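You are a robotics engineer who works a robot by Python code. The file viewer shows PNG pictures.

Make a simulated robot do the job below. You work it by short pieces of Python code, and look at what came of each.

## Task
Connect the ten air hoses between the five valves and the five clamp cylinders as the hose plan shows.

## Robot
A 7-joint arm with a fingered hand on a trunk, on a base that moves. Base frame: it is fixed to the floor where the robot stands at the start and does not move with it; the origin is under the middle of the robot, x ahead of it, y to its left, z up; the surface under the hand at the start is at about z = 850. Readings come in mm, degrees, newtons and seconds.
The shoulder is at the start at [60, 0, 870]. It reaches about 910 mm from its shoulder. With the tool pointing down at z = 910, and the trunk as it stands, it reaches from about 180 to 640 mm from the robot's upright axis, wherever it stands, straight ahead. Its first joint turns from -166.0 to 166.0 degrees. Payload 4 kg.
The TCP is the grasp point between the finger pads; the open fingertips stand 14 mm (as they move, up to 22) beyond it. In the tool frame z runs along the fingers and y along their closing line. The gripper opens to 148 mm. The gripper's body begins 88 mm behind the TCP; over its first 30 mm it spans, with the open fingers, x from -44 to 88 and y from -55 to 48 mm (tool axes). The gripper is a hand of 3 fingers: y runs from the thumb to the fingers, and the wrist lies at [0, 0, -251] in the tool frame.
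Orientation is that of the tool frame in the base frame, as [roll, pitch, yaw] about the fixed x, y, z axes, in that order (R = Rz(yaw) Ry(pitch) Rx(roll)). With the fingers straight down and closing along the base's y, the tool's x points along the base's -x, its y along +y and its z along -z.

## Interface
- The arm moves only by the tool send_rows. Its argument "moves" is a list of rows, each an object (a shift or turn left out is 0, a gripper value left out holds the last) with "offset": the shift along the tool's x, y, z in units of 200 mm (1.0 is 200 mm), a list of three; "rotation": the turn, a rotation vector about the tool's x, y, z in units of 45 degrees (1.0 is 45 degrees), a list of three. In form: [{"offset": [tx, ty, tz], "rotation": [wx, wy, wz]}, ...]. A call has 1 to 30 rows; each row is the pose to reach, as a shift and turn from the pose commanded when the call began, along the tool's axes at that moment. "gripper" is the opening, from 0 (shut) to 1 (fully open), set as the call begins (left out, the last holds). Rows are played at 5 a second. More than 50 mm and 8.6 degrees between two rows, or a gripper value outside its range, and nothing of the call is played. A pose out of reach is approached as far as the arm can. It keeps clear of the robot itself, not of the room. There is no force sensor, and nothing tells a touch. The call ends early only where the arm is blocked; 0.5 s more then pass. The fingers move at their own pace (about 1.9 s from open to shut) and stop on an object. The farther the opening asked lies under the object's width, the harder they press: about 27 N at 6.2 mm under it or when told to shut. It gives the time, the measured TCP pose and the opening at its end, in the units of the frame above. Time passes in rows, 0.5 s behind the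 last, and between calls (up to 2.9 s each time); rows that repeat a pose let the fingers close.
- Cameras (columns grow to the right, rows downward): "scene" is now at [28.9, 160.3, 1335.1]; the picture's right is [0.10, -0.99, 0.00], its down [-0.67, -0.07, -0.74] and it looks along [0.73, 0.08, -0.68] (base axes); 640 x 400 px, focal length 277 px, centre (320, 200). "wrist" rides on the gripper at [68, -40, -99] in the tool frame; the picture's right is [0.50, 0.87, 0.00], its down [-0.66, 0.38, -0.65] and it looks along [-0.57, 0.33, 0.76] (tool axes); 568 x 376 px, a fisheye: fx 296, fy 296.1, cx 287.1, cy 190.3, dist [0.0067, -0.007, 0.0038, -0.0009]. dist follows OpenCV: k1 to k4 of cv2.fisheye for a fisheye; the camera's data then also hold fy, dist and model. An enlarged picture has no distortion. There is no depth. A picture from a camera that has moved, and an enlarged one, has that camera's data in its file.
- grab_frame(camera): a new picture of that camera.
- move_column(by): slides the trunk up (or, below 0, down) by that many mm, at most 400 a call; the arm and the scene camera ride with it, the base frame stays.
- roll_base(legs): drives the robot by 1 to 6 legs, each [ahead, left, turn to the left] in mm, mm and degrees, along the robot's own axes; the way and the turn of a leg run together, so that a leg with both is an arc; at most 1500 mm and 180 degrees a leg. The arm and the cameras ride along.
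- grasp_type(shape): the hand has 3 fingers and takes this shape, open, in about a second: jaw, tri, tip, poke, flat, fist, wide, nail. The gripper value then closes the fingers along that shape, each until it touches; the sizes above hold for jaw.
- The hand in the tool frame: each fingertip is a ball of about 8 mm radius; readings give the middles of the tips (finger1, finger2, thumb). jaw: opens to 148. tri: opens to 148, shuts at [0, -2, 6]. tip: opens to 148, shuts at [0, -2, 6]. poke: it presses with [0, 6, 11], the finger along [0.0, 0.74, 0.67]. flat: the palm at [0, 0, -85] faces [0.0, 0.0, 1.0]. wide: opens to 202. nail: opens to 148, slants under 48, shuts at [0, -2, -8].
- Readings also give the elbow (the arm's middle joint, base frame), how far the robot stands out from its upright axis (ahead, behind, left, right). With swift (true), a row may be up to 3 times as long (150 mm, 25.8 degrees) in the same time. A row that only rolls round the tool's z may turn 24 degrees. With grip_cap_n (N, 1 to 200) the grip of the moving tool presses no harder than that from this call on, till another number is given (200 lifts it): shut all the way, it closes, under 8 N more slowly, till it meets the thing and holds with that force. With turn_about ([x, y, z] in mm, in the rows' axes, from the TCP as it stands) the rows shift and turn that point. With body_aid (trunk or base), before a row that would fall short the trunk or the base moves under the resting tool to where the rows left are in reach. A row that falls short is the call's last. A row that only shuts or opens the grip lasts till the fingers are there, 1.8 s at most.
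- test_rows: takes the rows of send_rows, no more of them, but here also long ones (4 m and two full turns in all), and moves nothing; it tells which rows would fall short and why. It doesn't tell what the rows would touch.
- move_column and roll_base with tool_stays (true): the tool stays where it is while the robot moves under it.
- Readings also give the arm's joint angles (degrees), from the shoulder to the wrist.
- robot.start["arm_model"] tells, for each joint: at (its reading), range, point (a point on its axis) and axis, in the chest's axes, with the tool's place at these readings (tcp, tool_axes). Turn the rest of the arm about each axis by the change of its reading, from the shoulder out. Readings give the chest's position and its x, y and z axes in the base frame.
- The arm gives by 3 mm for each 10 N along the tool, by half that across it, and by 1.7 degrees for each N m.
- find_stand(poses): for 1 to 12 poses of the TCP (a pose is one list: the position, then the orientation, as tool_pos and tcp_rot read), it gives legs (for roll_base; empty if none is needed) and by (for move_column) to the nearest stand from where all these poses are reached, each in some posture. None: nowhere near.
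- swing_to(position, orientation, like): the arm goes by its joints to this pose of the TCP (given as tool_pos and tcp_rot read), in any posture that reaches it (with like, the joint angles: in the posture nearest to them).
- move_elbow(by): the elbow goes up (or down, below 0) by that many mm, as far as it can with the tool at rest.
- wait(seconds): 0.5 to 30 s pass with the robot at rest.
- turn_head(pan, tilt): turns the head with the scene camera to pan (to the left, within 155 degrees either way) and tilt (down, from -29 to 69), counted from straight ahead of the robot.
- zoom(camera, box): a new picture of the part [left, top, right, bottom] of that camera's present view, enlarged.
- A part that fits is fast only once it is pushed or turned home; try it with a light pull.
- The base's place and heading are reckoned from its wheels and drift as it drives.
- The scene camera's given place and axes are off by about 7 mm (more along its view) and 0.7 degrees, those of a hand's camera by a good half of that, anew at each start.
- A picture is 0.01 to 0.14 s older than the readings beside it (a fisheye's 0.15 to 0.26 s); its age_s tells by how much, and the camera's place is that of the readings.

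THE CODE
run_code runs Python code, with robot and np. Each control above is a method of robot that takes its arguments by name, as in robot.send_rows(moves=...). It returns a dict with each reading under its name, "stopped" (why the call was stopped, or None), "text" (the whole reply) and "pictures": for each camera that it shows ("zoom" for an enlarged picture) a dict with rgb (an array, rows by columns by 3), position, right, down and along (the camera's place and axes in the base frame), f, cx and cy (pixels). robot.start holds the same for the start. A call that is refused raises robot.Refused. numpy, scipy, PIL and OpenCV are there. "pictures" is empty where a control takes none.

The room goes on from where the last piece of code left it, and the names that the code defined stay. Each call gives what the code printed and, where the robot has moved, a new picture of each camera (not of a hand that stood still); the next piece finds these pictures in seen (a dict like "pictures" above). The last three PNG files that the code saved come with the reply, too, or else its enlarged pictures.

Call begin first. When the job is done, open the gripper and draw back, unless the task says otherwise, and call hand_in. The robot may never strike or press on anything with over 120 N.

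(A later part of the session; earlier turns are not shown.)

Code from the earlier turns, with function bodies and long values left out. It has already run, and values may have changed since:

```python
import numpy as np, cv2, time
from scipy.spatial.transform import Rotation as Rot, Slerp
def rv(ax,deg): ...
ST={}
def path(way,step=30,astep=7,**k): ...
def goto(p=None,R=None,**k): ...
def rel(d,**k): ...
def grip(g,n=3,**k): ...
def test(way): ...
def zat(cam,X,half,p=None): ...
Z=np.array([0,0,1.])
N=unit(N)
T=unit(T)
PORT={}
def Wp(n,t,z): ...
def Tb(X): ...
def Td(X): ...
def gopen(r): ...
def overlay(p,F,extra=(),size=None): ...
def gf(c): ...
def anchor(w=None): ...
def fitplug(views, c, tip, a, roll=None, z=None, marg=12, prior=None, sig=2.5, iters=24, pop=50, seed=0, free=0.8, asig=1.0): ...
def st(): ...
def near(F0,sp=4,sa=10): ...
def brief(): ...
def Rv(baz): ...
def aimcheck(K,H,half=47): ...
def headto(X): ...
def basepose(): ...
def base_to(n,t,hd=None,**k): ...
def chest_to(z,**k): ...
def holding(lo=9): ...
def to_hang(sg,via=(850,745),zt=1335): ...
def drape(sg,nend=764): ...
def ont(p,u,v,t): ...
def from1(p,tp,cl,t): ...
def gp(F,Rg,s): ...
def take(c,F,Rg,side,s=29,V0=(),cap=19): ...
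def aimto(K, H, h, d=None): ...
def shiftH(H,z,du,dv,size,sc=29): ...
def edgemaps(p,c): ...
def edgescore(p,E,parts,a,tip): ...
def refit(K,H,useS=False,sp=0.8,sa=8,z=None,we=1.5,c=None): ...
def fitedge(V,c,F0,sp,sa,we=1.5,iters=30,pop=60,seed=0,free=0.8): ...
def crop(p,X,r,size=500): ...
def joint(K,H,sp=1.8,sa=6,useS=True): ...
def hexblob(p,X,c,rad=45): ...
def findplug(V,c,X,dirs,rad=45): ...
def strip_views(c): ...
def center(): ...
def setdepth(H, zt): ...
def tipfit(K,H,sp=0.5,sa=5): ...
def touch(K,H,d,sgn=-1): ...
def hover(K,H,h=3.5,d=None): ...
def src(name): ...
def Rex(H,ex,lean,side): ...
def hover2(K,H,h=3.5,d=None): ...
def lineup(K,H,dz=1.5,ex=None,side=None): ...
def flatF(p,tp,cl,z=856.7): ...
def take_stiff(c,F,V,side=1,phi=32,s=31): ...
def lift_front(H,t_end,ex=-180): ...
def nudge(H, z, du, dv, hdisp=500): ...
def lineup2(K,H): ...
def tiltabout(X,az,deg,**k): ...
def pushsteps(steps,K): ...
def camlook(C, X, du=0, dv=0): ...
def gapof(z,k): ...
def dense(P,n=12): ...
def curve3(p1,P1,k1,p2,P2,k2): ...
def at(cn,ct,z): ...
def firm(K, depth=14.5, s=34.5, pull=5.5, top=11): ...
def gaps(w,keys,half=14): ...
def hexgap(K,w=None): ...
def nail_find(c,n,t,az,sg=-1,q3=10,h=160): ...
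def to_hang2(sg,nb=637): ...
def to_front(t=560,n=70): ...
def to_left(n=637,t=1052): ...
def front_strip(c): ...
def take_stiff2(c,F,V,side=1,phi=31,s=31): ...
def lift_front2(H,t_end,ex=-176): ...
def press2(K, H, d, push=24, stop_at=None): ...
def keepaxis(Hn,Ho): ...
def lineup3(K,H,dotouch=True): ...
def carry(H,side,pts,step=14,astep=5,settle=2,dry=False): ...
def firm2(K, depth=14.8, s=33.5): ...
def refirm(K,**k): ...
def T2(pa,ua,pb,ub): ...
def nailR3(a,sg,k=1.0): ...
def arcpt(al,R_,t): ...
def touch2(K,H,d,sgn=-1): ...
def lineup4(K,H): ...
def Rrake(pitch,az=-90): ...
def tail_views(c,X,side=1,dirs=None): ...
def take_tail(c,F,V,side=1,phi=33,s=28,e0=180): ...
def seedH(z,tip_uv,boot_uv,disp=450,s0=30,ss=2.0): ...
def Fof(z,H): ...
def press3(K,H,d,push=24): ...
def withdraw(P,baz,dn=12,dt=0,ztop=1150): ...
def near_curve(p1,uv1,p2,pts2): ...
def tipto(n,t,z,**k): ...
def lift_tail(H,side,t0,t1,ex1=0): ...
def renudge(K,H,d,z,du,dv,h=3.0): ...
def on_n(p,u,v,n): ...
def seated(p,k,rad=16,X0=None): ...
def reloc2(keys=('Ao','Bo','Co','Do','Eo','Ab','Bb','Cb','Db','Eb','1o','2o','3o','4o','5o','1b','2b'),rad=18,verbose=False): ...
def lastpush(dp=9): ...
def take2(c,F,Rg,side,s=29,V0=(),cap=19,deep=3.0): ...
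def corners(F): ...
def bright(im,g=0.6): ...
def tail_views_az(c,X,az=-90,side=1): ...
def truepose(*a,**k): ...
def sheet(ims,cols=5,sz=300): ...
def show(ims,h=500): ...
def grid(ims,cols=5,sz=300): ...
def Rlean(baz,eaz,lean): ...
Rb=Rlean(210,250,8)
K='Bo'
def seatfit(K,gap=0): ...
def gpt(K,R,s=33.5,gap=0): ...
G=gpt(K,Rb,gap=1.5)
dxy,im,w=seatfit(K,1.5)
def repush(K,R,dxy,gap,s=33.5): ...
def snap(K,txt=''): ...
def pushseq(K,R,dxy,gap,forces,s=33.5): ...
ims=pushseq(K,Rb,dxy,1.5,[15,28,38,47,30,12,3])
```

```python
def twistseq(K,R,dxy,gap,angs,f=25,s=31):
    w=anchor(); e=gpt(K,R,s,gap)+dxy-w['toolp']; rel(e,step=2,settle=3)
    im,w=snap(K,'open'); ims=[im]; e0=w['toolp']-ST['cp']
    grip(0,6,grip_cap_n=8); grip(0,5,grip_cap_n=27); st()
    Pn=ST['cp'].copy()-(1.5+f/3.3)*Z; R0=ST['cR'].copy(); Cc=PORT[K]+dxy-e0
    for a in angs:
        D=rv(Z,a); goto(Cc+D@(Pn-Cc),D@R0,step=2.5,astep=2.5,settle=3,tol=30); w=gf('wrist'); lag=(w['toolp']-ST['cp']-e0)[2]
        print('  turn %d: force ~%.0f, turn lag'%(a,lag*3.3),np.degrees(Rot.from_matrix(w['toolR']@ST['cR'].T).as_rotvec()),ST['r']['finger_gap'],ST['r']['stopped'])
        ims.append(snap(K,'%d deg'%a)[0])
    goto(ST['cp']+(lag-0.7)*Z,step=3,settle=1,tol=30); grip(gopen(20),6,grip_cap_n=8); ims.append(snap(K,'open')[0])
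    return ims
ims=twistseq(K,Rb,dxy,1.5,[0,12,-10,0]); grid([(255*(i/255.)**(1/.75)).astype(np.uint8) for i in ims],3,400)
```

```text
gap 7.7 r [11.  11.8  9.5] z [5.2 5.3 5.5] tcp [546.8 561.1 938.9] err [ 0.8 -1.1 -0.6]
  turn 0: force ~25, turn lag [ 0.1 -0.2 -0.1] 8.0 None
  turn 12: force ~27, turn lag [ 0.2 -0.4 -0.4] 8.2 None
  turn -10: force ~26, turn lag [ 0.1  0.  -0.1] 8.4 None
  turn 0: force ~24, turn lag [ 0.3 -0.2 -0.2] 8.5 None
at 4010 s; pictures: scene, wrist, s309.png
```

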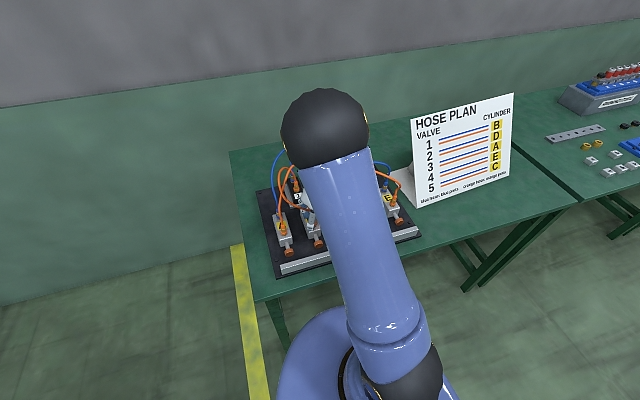

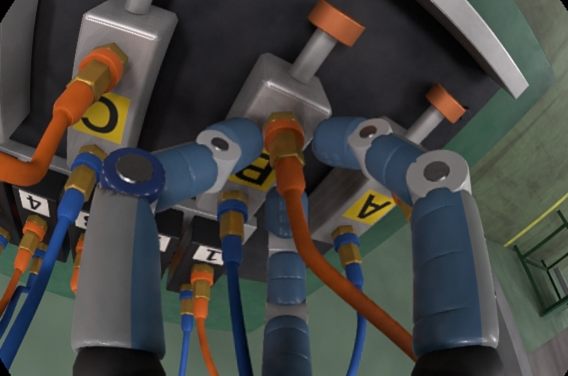

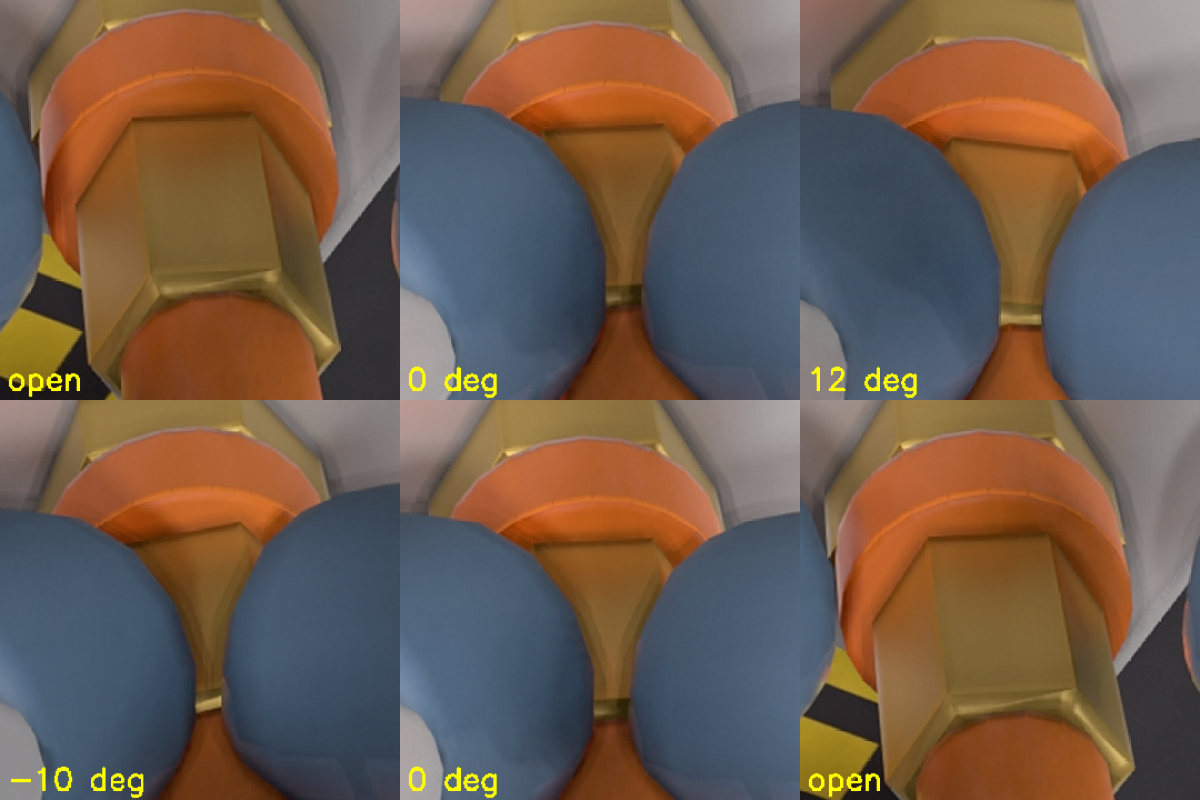

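```python
def pullseq(K,R,dxy,gap,forces,s=25.5):
    w=anchor(); e=gpt(K,R,s,gap)+dxy-w['toolp']; rel(e,step=2,settle=3)
    im,w=snap(K,'open'); ims=[im]; e0=w['toolp']-ST['cp']
    grip(0,6,grip_cap_n=8); grip(0,5,grip_cap_n=27); w=st(); e0=w['toolp']-ST['cp']; ims.append(snap(K,'0')[0])
    Pn=ST['cp'].copy(); mv=0
    for f in forces:
        dp=min(mv,1.0)+f/3.3
        goto(Pn+dp*Z,step=1.5,settle=4,tol=30); w=gf('wrist'); lag=-(w['toolp']-ST['cp']-e0)[2]; mv=dp-lag
        print('  want %d: moved %.1f force ~%.0f'%(f,mv,lag*3.3),ST['r']['finger_gap'],ST['r']['stopped'])
        ims.append(snap(K,'-%.0f N'%(lag*3.3))[0])
        if mv>2.2: break
    goto(Pn+max(mv-1,0)*Z,step=3,settle=2,tol=30); ims.append(snap(K,'rest')[0])
    return ims,Pn,e0,mv
raw=lambda ims:[(255*(i/255.)**(1/.75)).astype(np.uint8) for i in ims]
ims,Pn,e0,mv=pullseq(K,Rb,dxy,1.5,[5,9,13,17]); grid(raw(ims),4,360)
```

```text
gap 5.0 r [ 9.2 12.8 10.8] z [5.6 5.2 6.4] tcp [544.8 562.4 933.2] err [-1.2  0.2 -0.8]
  want 5: moved 0.1 force ~5 5.0 None
  want 9: moved 0.4 force ~8 4.7 None
  want 13: moved 1.1 force ~10 4.7 None
  want 17: moved 3.4 force ~9 4.7 None
at 4019 s; pictures: scene, wrist, s310.png
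```

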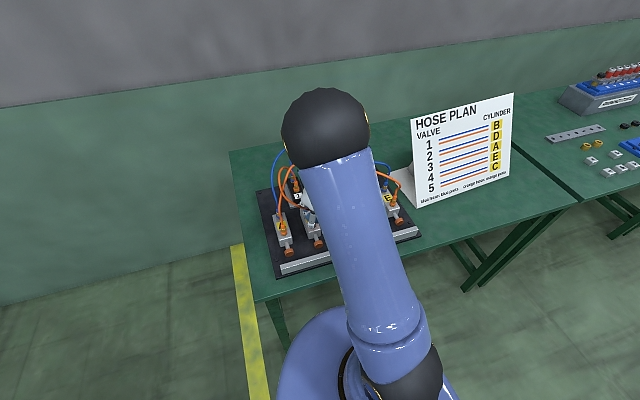

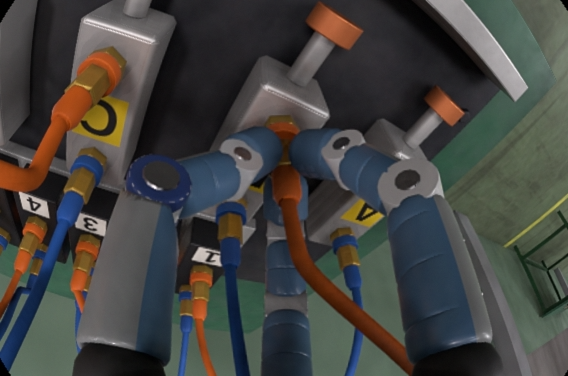

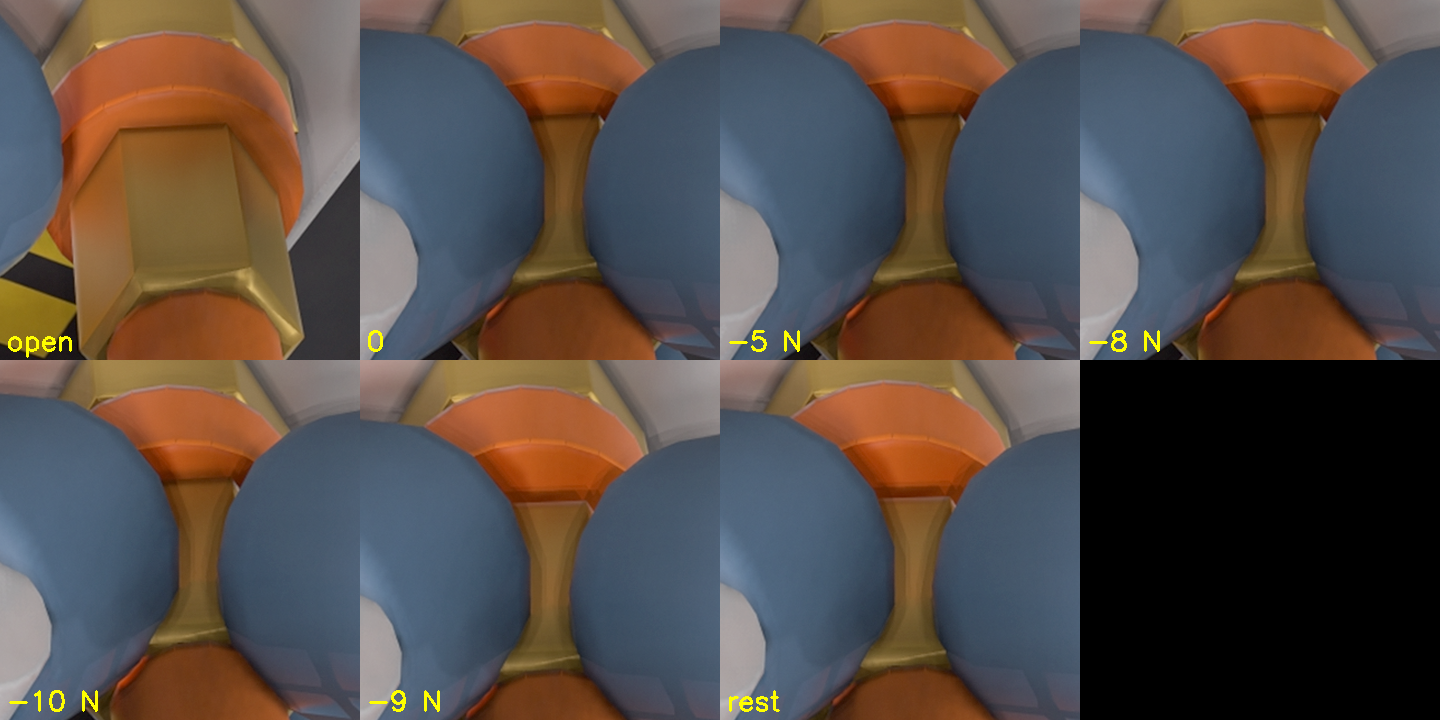

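```python
P1=ST['cp'].copy()
goto(P1-14.5*Z,step=7.5,settle=5,tol=30); w=gf('wrist'); lag=(w['toolp']-ST['cp']-e0)[2]
print('moved %.1f force %.0f'%(14.5-lag,lag*3.3),ST['r']['finger_gap'])
ims=[snap(K,'%.0f N'%(lag*3.3))[0]]
goto(ST['cp']+(lag-1.0)*Z,step=3,settle=2,tol=30); ims.append(snap(K,'rest')[0])
grip(gopen(20),6,grip_cap_n=8); ims.append(snap(K,'open')[0]); brief(); grid(raw(ims),3,420)
```

```text
moved 4.8 force 32 6.7
t 4024.0 tcp [543.5 561.5 931.1] err [-2.4 -0.7  0.6] gap 24.5 q [ -17   33  -27  113   35   41 -123] base [ 54.3 562.1] hd -0.3 chest 1144
at 4024 s; pictures: scene, wrist, s311.png
```

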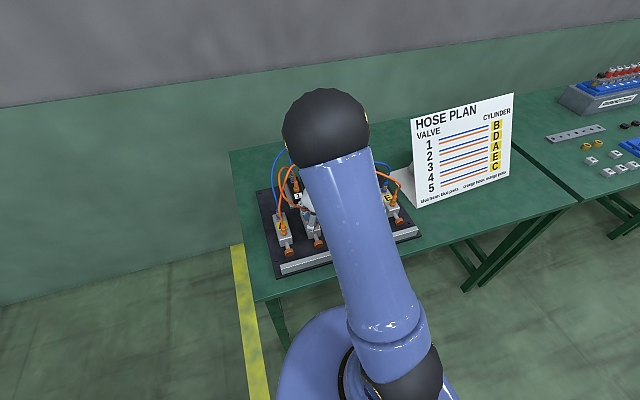

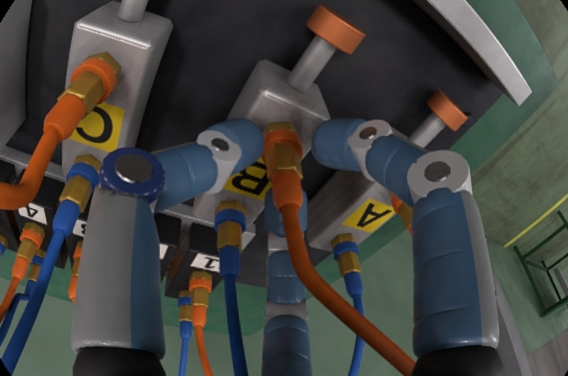

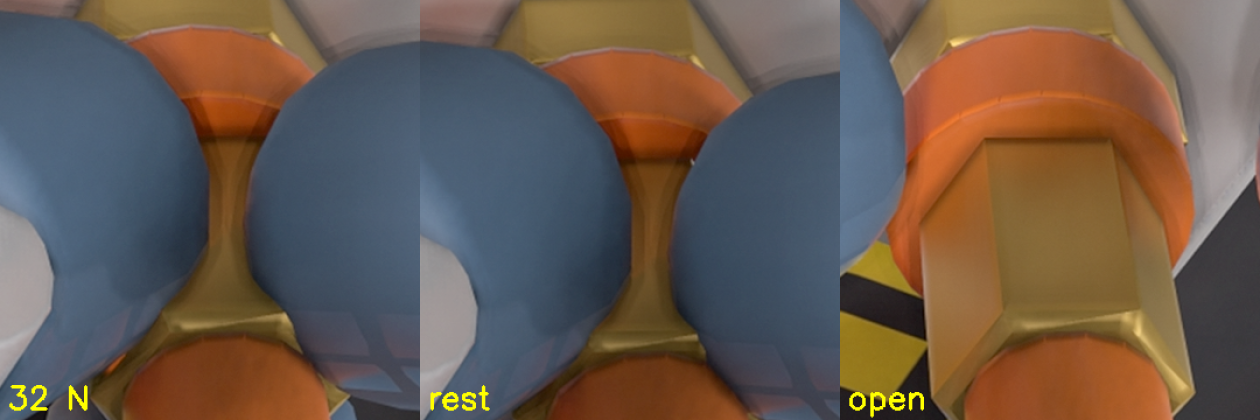

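```python
anchor(); p=ST['cp'].copy()
path([(p+30*Z-3*T,Rb),(p+80*Z-16*T-10*N,Rb),(Wp(480,520,1100),Rb)],step=12)
Ps,Rs=camlook(Wp(345,385,918),Wp(548,570,916),0,-18)
print('tcp',Tb(Ps),'wrist',Tb(Ps-251*Rs[:,2]))
wayS=[(Wp(440,470,1120),Rb),(Ps+110*Z-15*N,Rs),(Ps,Rs)]; print(test(wayS))
```

```text
tcp [432.2 464.8 948.4] wrist [ 261.7  309.7 1047.8]
every row is in reach
fingertips at the last pose, as now bent (base frame): [[273.0, 591.0, 936.0], [296.0, 591.0, 963.0], [303.0, 571.0, 935.0]]
at 4028 s; pictures: scene, wrist
```

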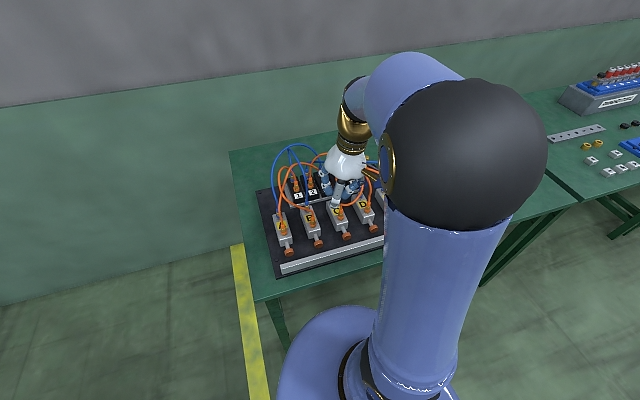

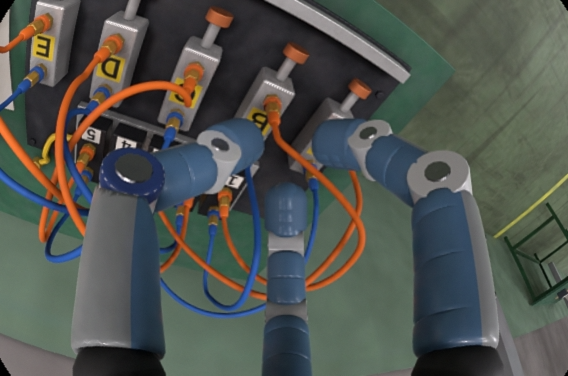

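```python
path(wayS,step=20,settle=3); robot.wait(seconds=1); w=gf('wrist'); brief(); print(Tb(w['position']))
grid(gaps(w,['Ao','Bo','Co','Ab','Bb','5o'],14),3,450)
```

```text
t 4032.5 tcp [432.2 466.3 948.1] err [ 0.   1.5 -0.3] gap 24.5 q [ -62  -78 -116  137   -8   22 -164] base [ 54.3 562.1] hd -0.3 chest 1145 
[344.7 386.4 917.5]
at 4034 s; pictures: scene, wrist, s312.png
```

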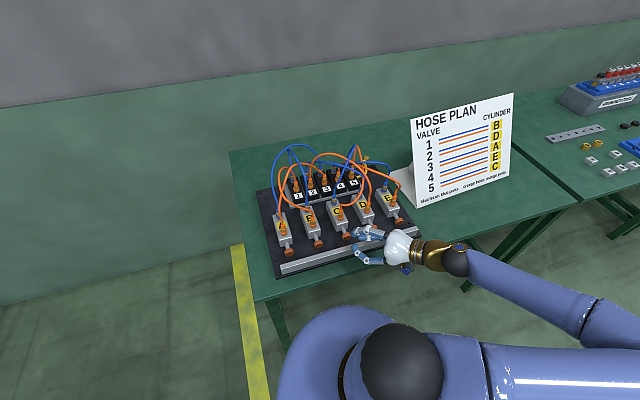

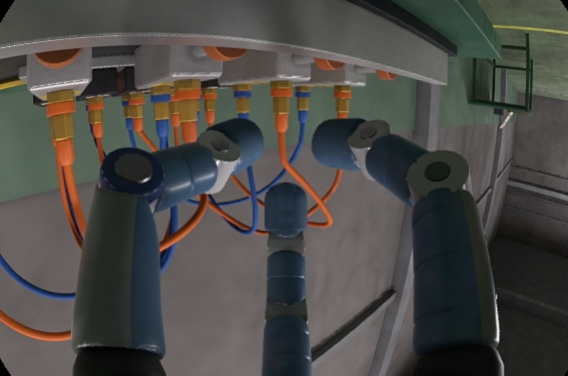

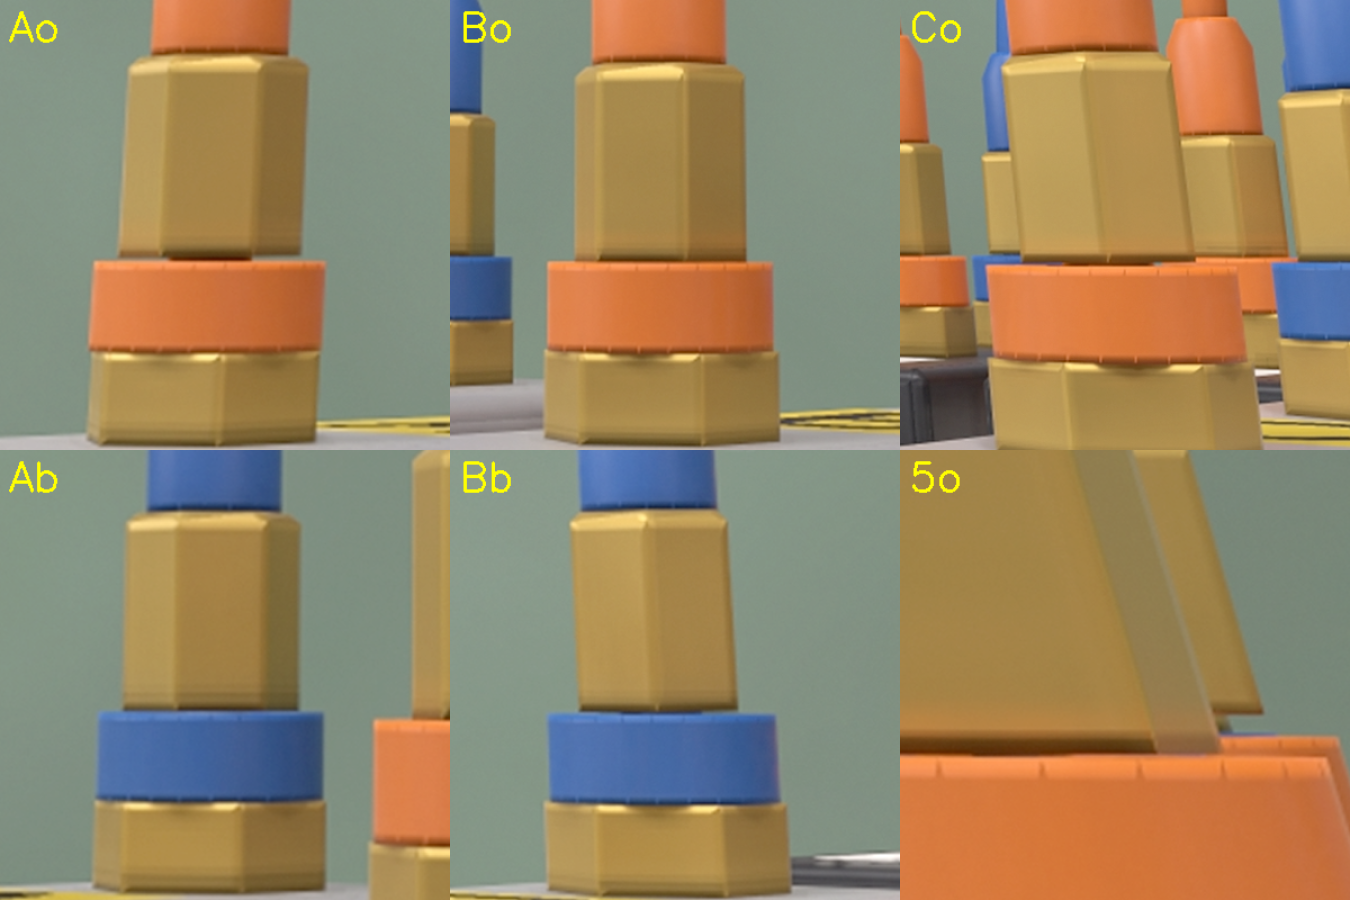

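```python
print('elbow',Tb(np.array(ST['r']['elbow'],float)))
way=[(Ps+110*Z-15*N,Rs),(Wp(420,480,1180),Rb),(Wp(440,520,1250),Rv(190))]
print(test(way)); path(way,step=20); brief(); print('elbow',Tb(np.array(ST['r']['elbow'],float)))
```

```text
elbow [ -21.   256.  1199.1]
every row is in reach
fingertips at the last pose, as now bent (base frame): [[268.0, 649.0, 1243.0], [302.0, 644.0, 1242.0], [281.0, 616.0, 1242.0]]
t 4038.2 tcp [ 440.4  523.3 1248.4] err [ 0.4  3.3 -1.6] gap 24.5 q [-36  -7 -38  98  -4  87 -72] base [ 54.3 562.1] hd -0.3 chest 1144 
elbow [ 113.1  536.4 1480.7]
at 4038 s; pictures: scene, wrist
```

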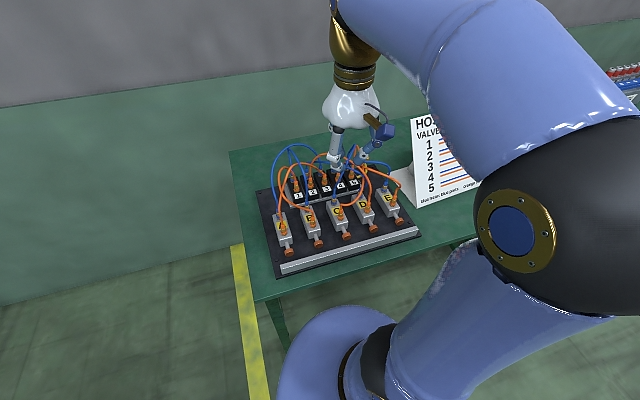

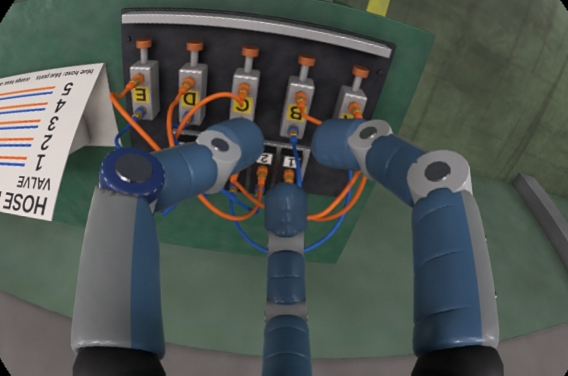

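```python
base_to(120,450,0); _=reloc2(); K='5o'
R5=Rlean(-30,280,10)
way=[(Wp(560,380,1250),Rv(110)),(Wp(660,330,1230),Rv(30)),(Wp(720,300,1180),R5),(Wp(725,295,1090),R5)]
print(test(way+[(Wp(710,310,960),R5),(gpt(K,R5,25.5,0)-10*Z,R5)])); path(way,step=22,settle=3); w=anchor(); brief()
headto(PORT[K]+80*Z); s=zat('scene',PORT[K]+80*Z,130); zz=zat('wrist',PORT[K]+70*Z,150,w)
show([s['rgb'],zz['rgb']],560)
```

```text
t 4039.8 tcp [ 506.3  406.1 1249.5] err [0. 0. 0.] gap 24.5 q [-36  -7 -38  98  -4  87 -72] base [117.7 449.5] hd -0.8 chest 1143 
frame from 11 shift [ 0.7 -1.3] turn 0.03 res 0.67
would fall short: row 3, 4, 5, 6 (row 3: joint 6, 7 at its end (1 is at the shoulder); short by 8.0 mm and 25.0 degrees; another posture of the arm reaches the last pose; with body_aid the robot looks for a place from which the rows are in reach)
fingertips at the last pose, as now bent (base frame): [[578.0, 528.0, 913.0], [555.0, 554.0, 918.0], [589.0, 561.0, 916.0]]
t 4049.6 tcp [ 726.9  295.1 1088.5] err [-0.3  0.5 -0.2] gap 24.5 q [ -3  54 -54  54  48  95 112] base [116.8 451.4] hd -0.9 chest 1144
at 4051 s; pictures: scene, wrist, s313.png
```

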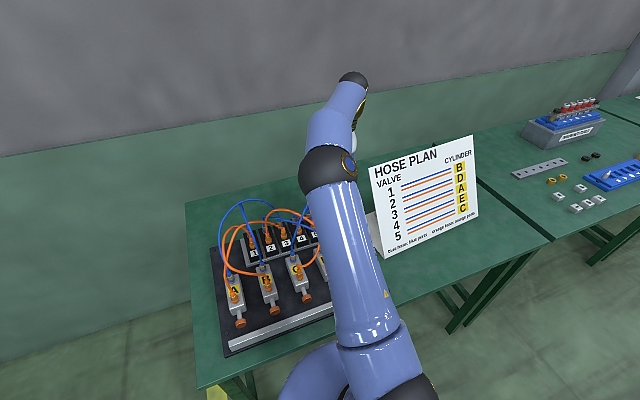

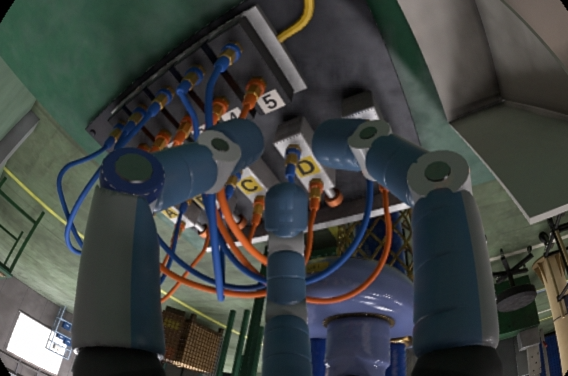

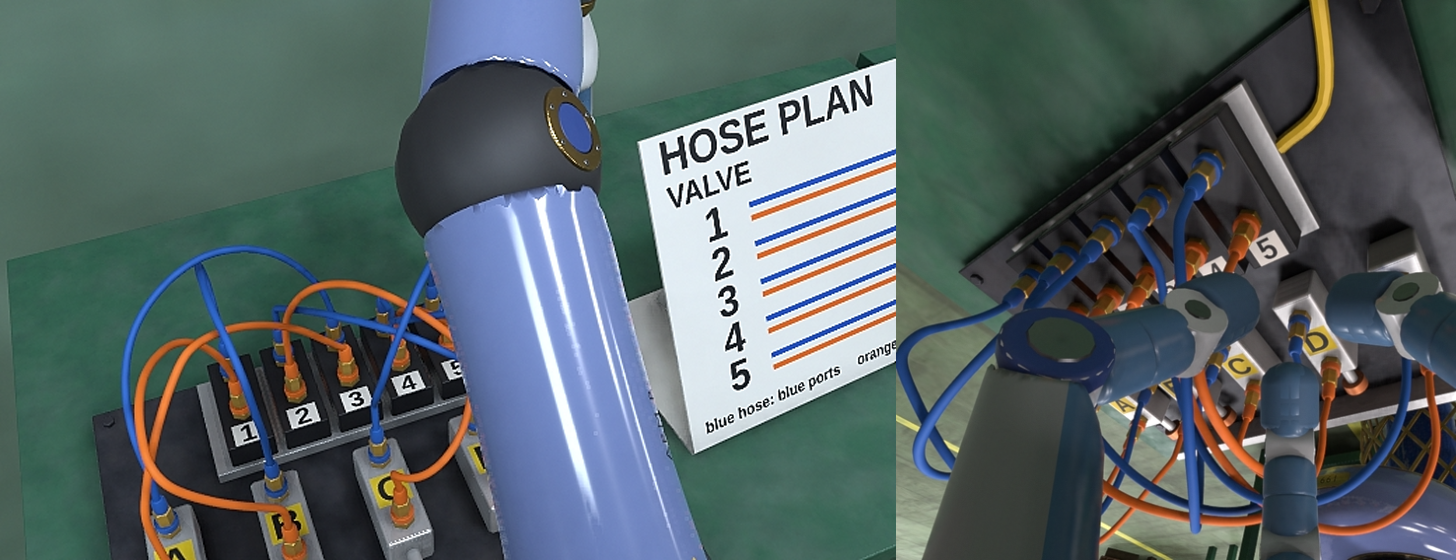

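```python
R5=Rlean(-30,245,14)
way=[(Wp(720,310,1030),R5),(Wp(708,325,975),R5),(Wp(705,338,957),R5)]
print(test(way+[(gpt(K,R5,25.5,0)-10*Z,R5)]))
grip(gopen(21),2,grip_cap_n=8); path(way,step=10,settle=3); anchor(); brief()
dxy,im,w=seatfit(K,1.4); show([bright(im,.8),zat('wrist',PORT[K]+40*Z,110,w)['rgb']],560)
```

```text
every row is in reach
fingertips at the last pose, as now bent (base frame): [[576.0, 528.0, 913.0], [553.0, 554.0, 917.0], [587.0, 561.0, 920.0]]
t 4055.9 tcp [701.4 335.8 957.3] err [-0.1 -0.  -0.6] gap 26.4 q [-13  52 -49  87  56  67  97] base [116.8 451.4] hd -0.9 chest 1143 
seat 5o offset [-2.9  0.6  0. ] score 4
at 4056 s; pictures: scene, wrist, s314.png
```

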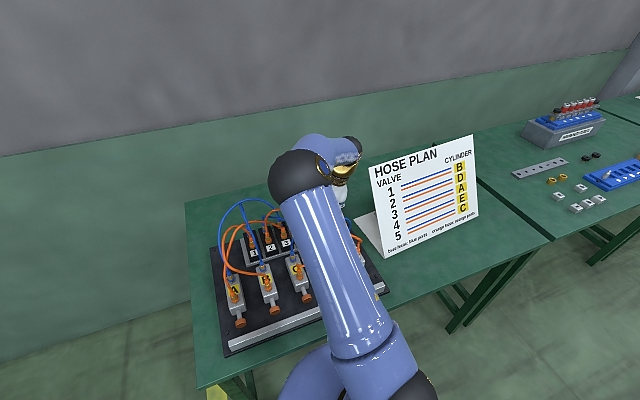

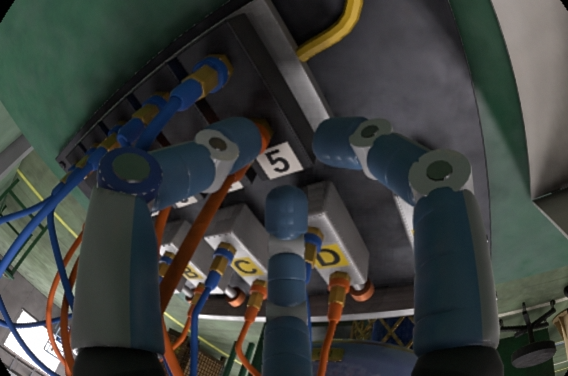

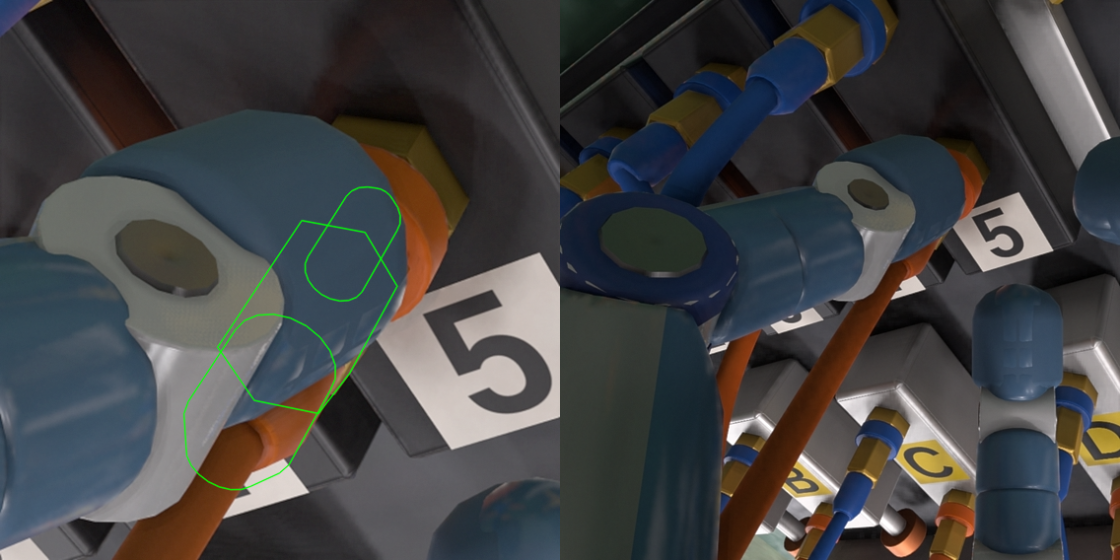

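```python
d5b,im,w=seatfit('5b',0)
X=PORT[K]+d5b; X[2]=0
ctr=lambda z: X+z*Z-6*R5[:,2]
goto(ctr(948)-22*T,R5,step=5,settle=2); anchor(); i1=gf('wrist')['rgb']
goto(ctr(947)-1*T,R5,step=4,settle=3); w=st(); anchor()
dxy,im2,w=seatfit(K,1.4); show([bright(im,.8),i1,bright(im2,.8)],440)
```

```text
seat 5b offset [-1.8 -1.1  0. ] score 335
gap 27.3 r [20.2 23.  20.7] z [5.5 5.6 6.4] tcp [702.3 368.1 952.9] err [ 0.1 -0.8  0.1]
seat 5o offset [ 0.4 -1.1  0. ] score 185
at 4059 s; pictures: scene, wrist, s315.png
```

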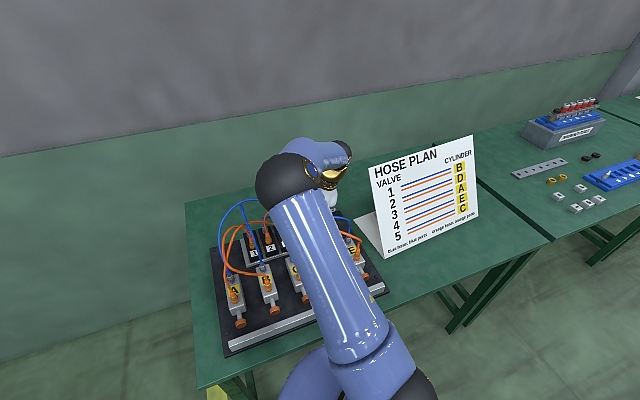

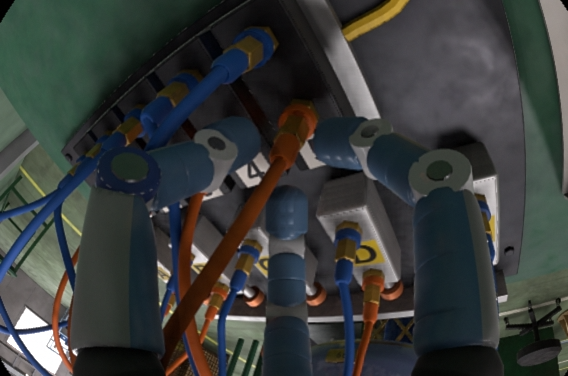

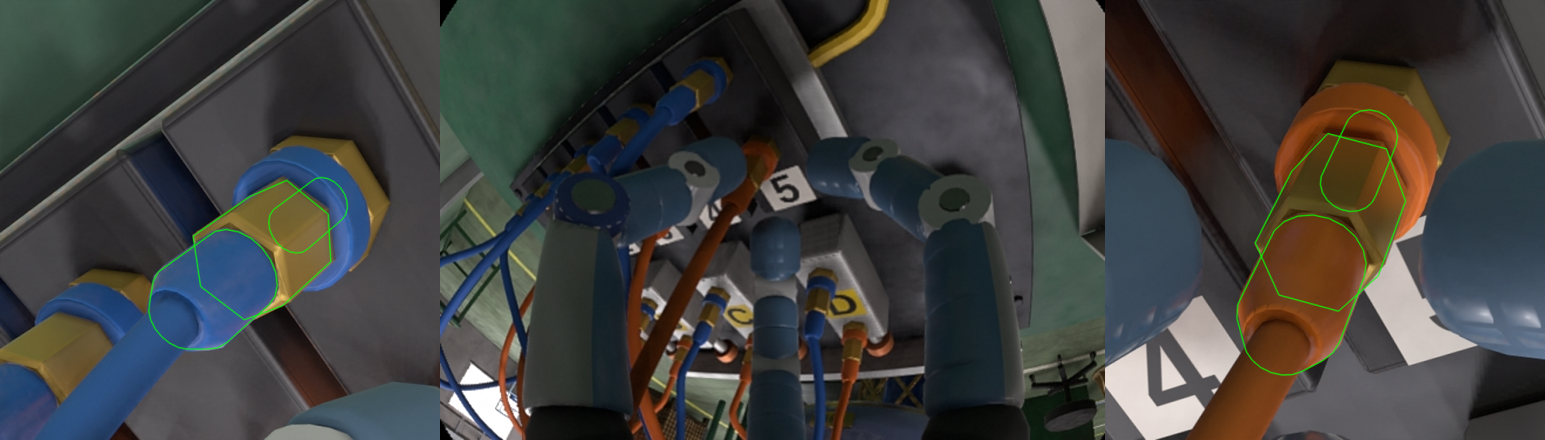

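```python
dxy=(dxy+d5b)/2
goto(gpt(K,R5,27,1.4)+dxy,R5,step=4,settle=3); st(); anchor()
d2,im2,w=seatfit(K,1.4)
if np.linalg.norm(d2-dxy)<2.5: dxy=(dxy+d2)/2
ims,Pn,e0,mv=pullseq(K,R5,dxy,1.4,[5,9,13,17],s=27); grid(raw(ims)+[im2],4,360)
```

```text
gap 26.9 r [20.2 23.  20.7] z [5.5 5.6 6.4] tcp [703.5 370.  936.4] err [0.3 0.2 1.2]
seat 5o offset [ 0.5 -1.1  0. ] score 200
gap 8.2 r [11.7 11.  12.2] z [4.8 5.9 6.1] tcp [702.1 370.  934.9] err [-1.8  0.1 -0.3]
  want 5: moved 0.1 force ~5 8.2 None
  want 9: moved 0.3 force ~8 7.9 None
  want 13: moved 1.0 force ~11 7.8 None
  want 17: moved 1.3 force ~16 7.8 None
at 4070 s; pictures: scene, wrist, s316.png
```

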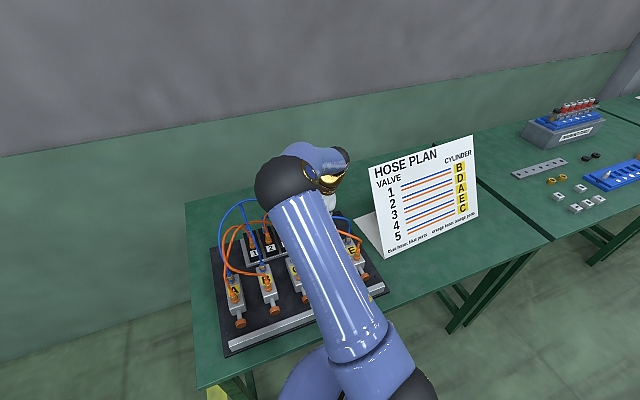

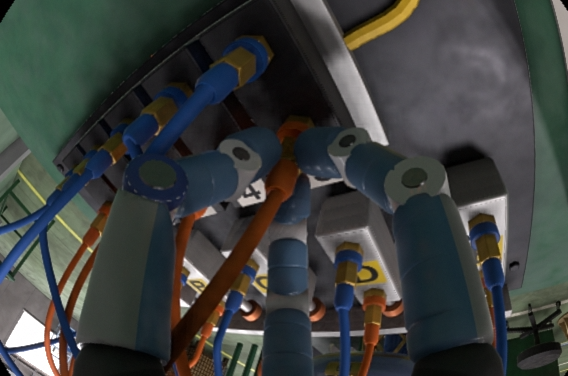

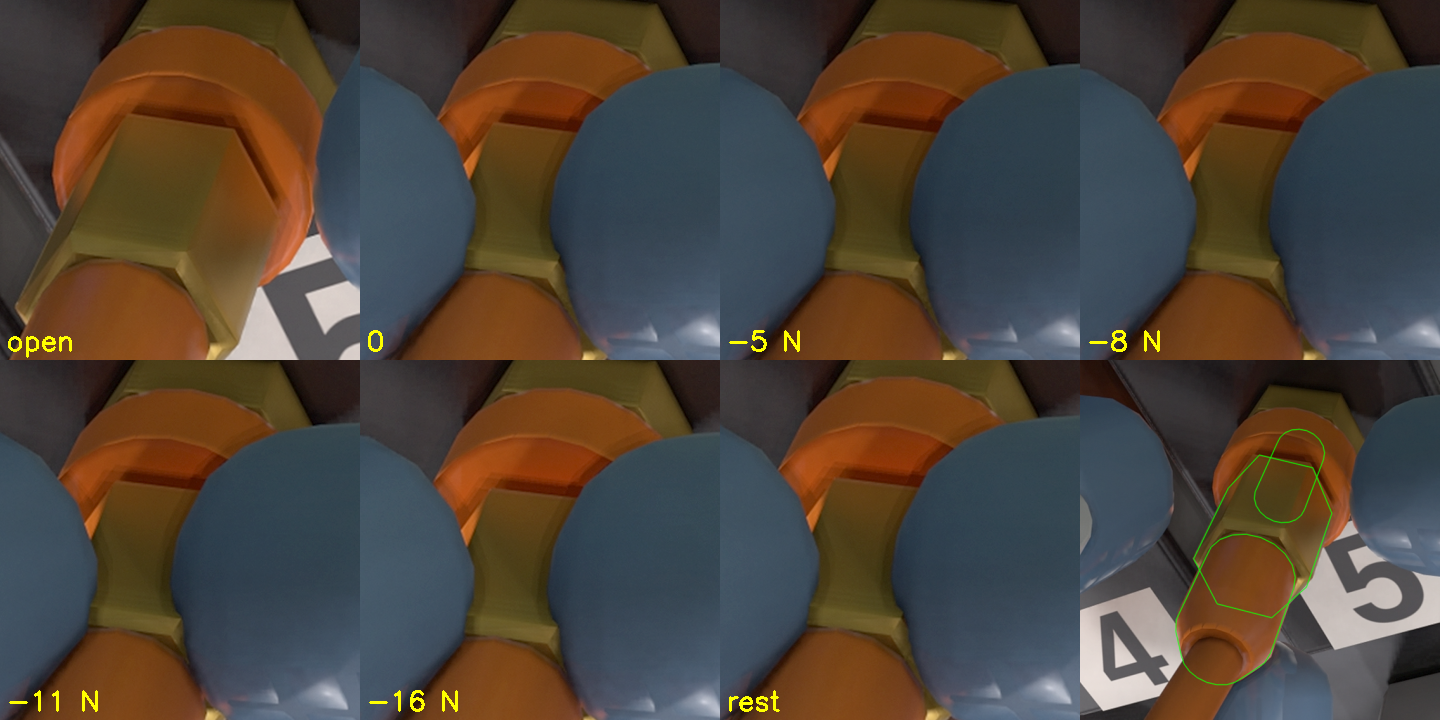

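```python
P1=ST['cp'].copy(); w=gf('wrist'); z0=w['toolp'][2]
goto(P1-13.5*Z,step=7,settle=5,tol=30); w=gf('wrist'); lag=(w['toolp']-ST['cp']-e0)[2]
print('moved %.1f force %.0f'%(z0-w['toolp'][2],lag*3.3),ST['r']['finger_gap'])
ims=[snap(K,'%.0f N'%(lag*3.3))[0]]
goto(ST['cp']+(lag-1.0)*Z,step=3,settle=2,tol=30); ims.append(snap(K,'rest')[0])
grip(gopen(20),6,grip_cap_n=8); ims.append(snap(K,'open')[0]); brief(); grid(raw(ims),3,360)
```

```text
moved 5.7 force 31 8.5
t 4074.8 tcp [701.4 370.2 927.6] err [-2.5  0.3 -2.9] gap 25.2 q [-16  53 -48  90  59  63  97] base [116.8 451.4] hd -0.9 chest 1143
at 4075 s; pictures: scene, wrist, s317.png
```

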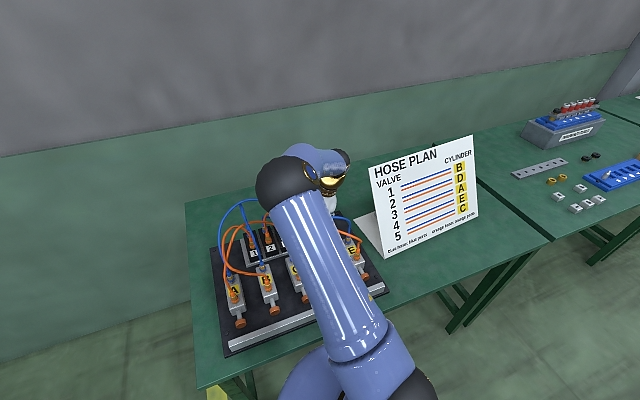

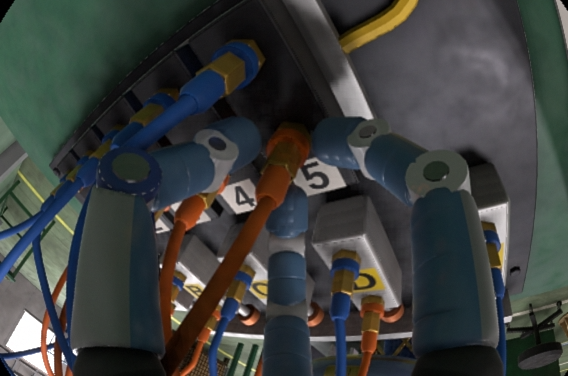

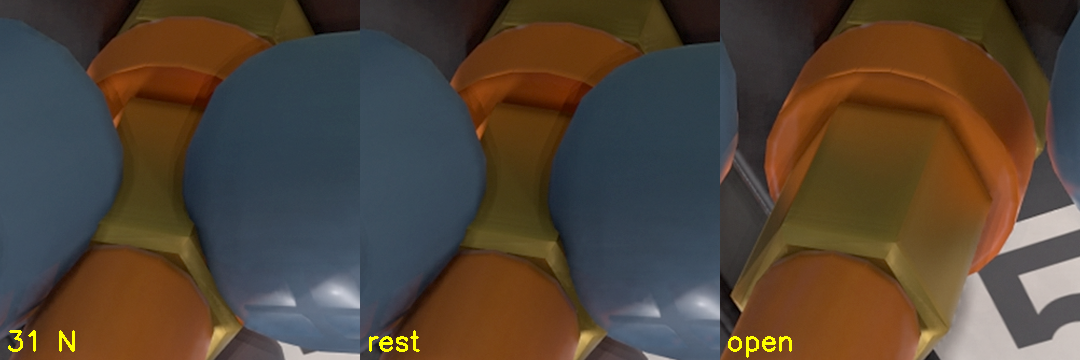

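```python
anchor(); p=ST['cp'].copy()
path([(p+24*Z,R5),(p+27*Z-25*T,R5),(p+45*Z-48*T,R5),(Wp(720,310,1030),R5)],step=6,settle=1); i0=gf('wrist')['rgb']
way=[(Wp(725,312,1120),Rlean(-30,245,10)),(Wp(700,325,1200),Rlean(-10,220,8)),(Wp(640,340,1240),Rv(40)),(Wp(520,380,1250),Rv(120))]
print(test(way)); show([i0],400)
```

```text
every row is in reach
fingertips at the last pose, as now bent (base frame): [[398.0, 536.0, 1245.0], [407.0, 501.0, 1245.0], [372.0, 511.0, 1245.0]]
at 4080 s; pictures: scene, wrist, s318.png
```

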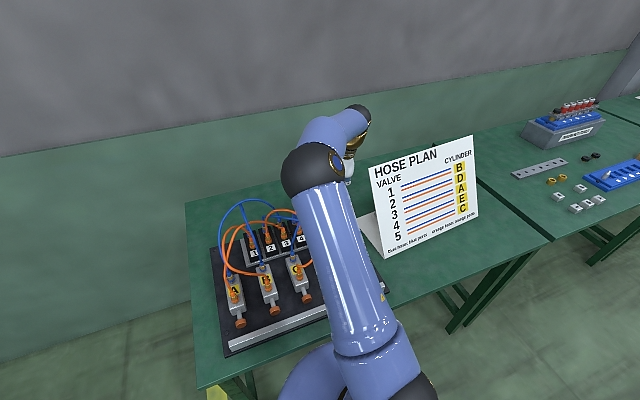

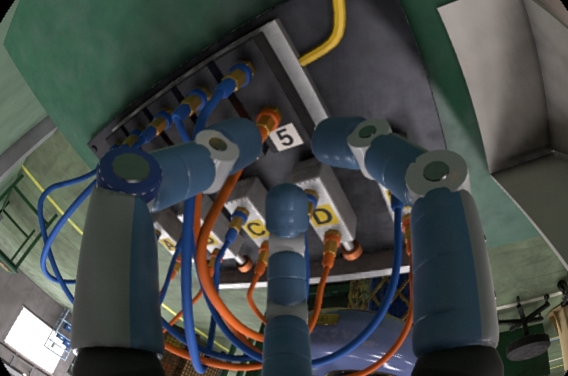

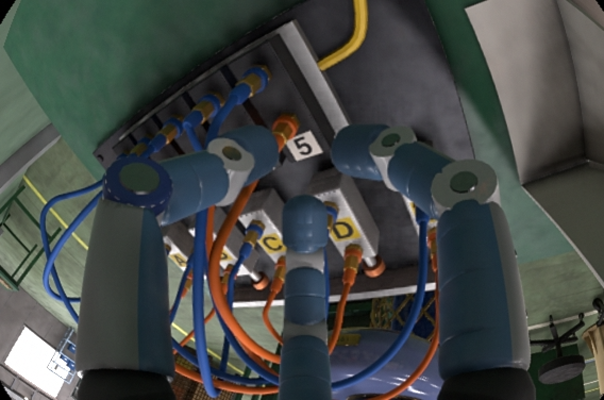

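```python
path(way,step=22); brief()
base_to(-180,470,0); _=reloc2()
keys=list(PORT); PT=np.array([Tb(PORT[k])[:2] for k in keys])
def vis(C):
    d=PT-C; r=np.hypot(*d.T); a=np.arctan2(d[:,1],d[:,0]); out=[]
    for i in range(20):
        m=[(abs(a[i]-a[j])-9.5/r[j])*r[i] for j in range(20) if r[j]<r[i]]
        out.append(min(m+[20])>1.0)
    return np.array(out)
ts=np.arange(330,620,3.); Vs=np.array([vis(np.array([290,t])) for t in ts])
ok=Vs[:-2]&Vs[1:-1]&Vs[2:]; ts=ts[1:-1]
best=max(((int((ok[i]|ok[j]).sum()),int(ok[i].sum()+ok[j].sum()),ts[i],ts[j],i,j) for i in range(len(ts)) for j in range(i)))
print(best,[k for k,v in zip(keys,ok[best[4]]) if not v],[k for k,v in zip(keys,ok[best[5]]) if not v])
```

```text
t 4087.0 tcp [ 520.5  381.3 1251.9] err [0.5 1.3 1.9] gap 25.4 q [-31  -3 -40  95  -2  87 -10] base [116.9 451.4] hd -0.9 chest 1143 
t 4089.5 tcp [ 224.5  405.4 1251.9] err [0. 0. 0.] gap 25.4 q [-31  -2 -40  94  -2  87 -10] base [-175.7  468.1] hd 0.1 chest 1142 
frame from 10 shift [-1.5 -1.1] turn -0.24 res 0.48
(17, 28, np.float64(588.0), np.float64(504.0), 85, 57) ['1b', '2b', 'Bb', '4b', '5b'] ['1o', '1b', '2b', '3o', '3b', 'Cb', '4b']
at 4091 s; pictures: scene, wrist, 5749_zoom.png, 5750_zoom.png, 5751_zoom.png
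```

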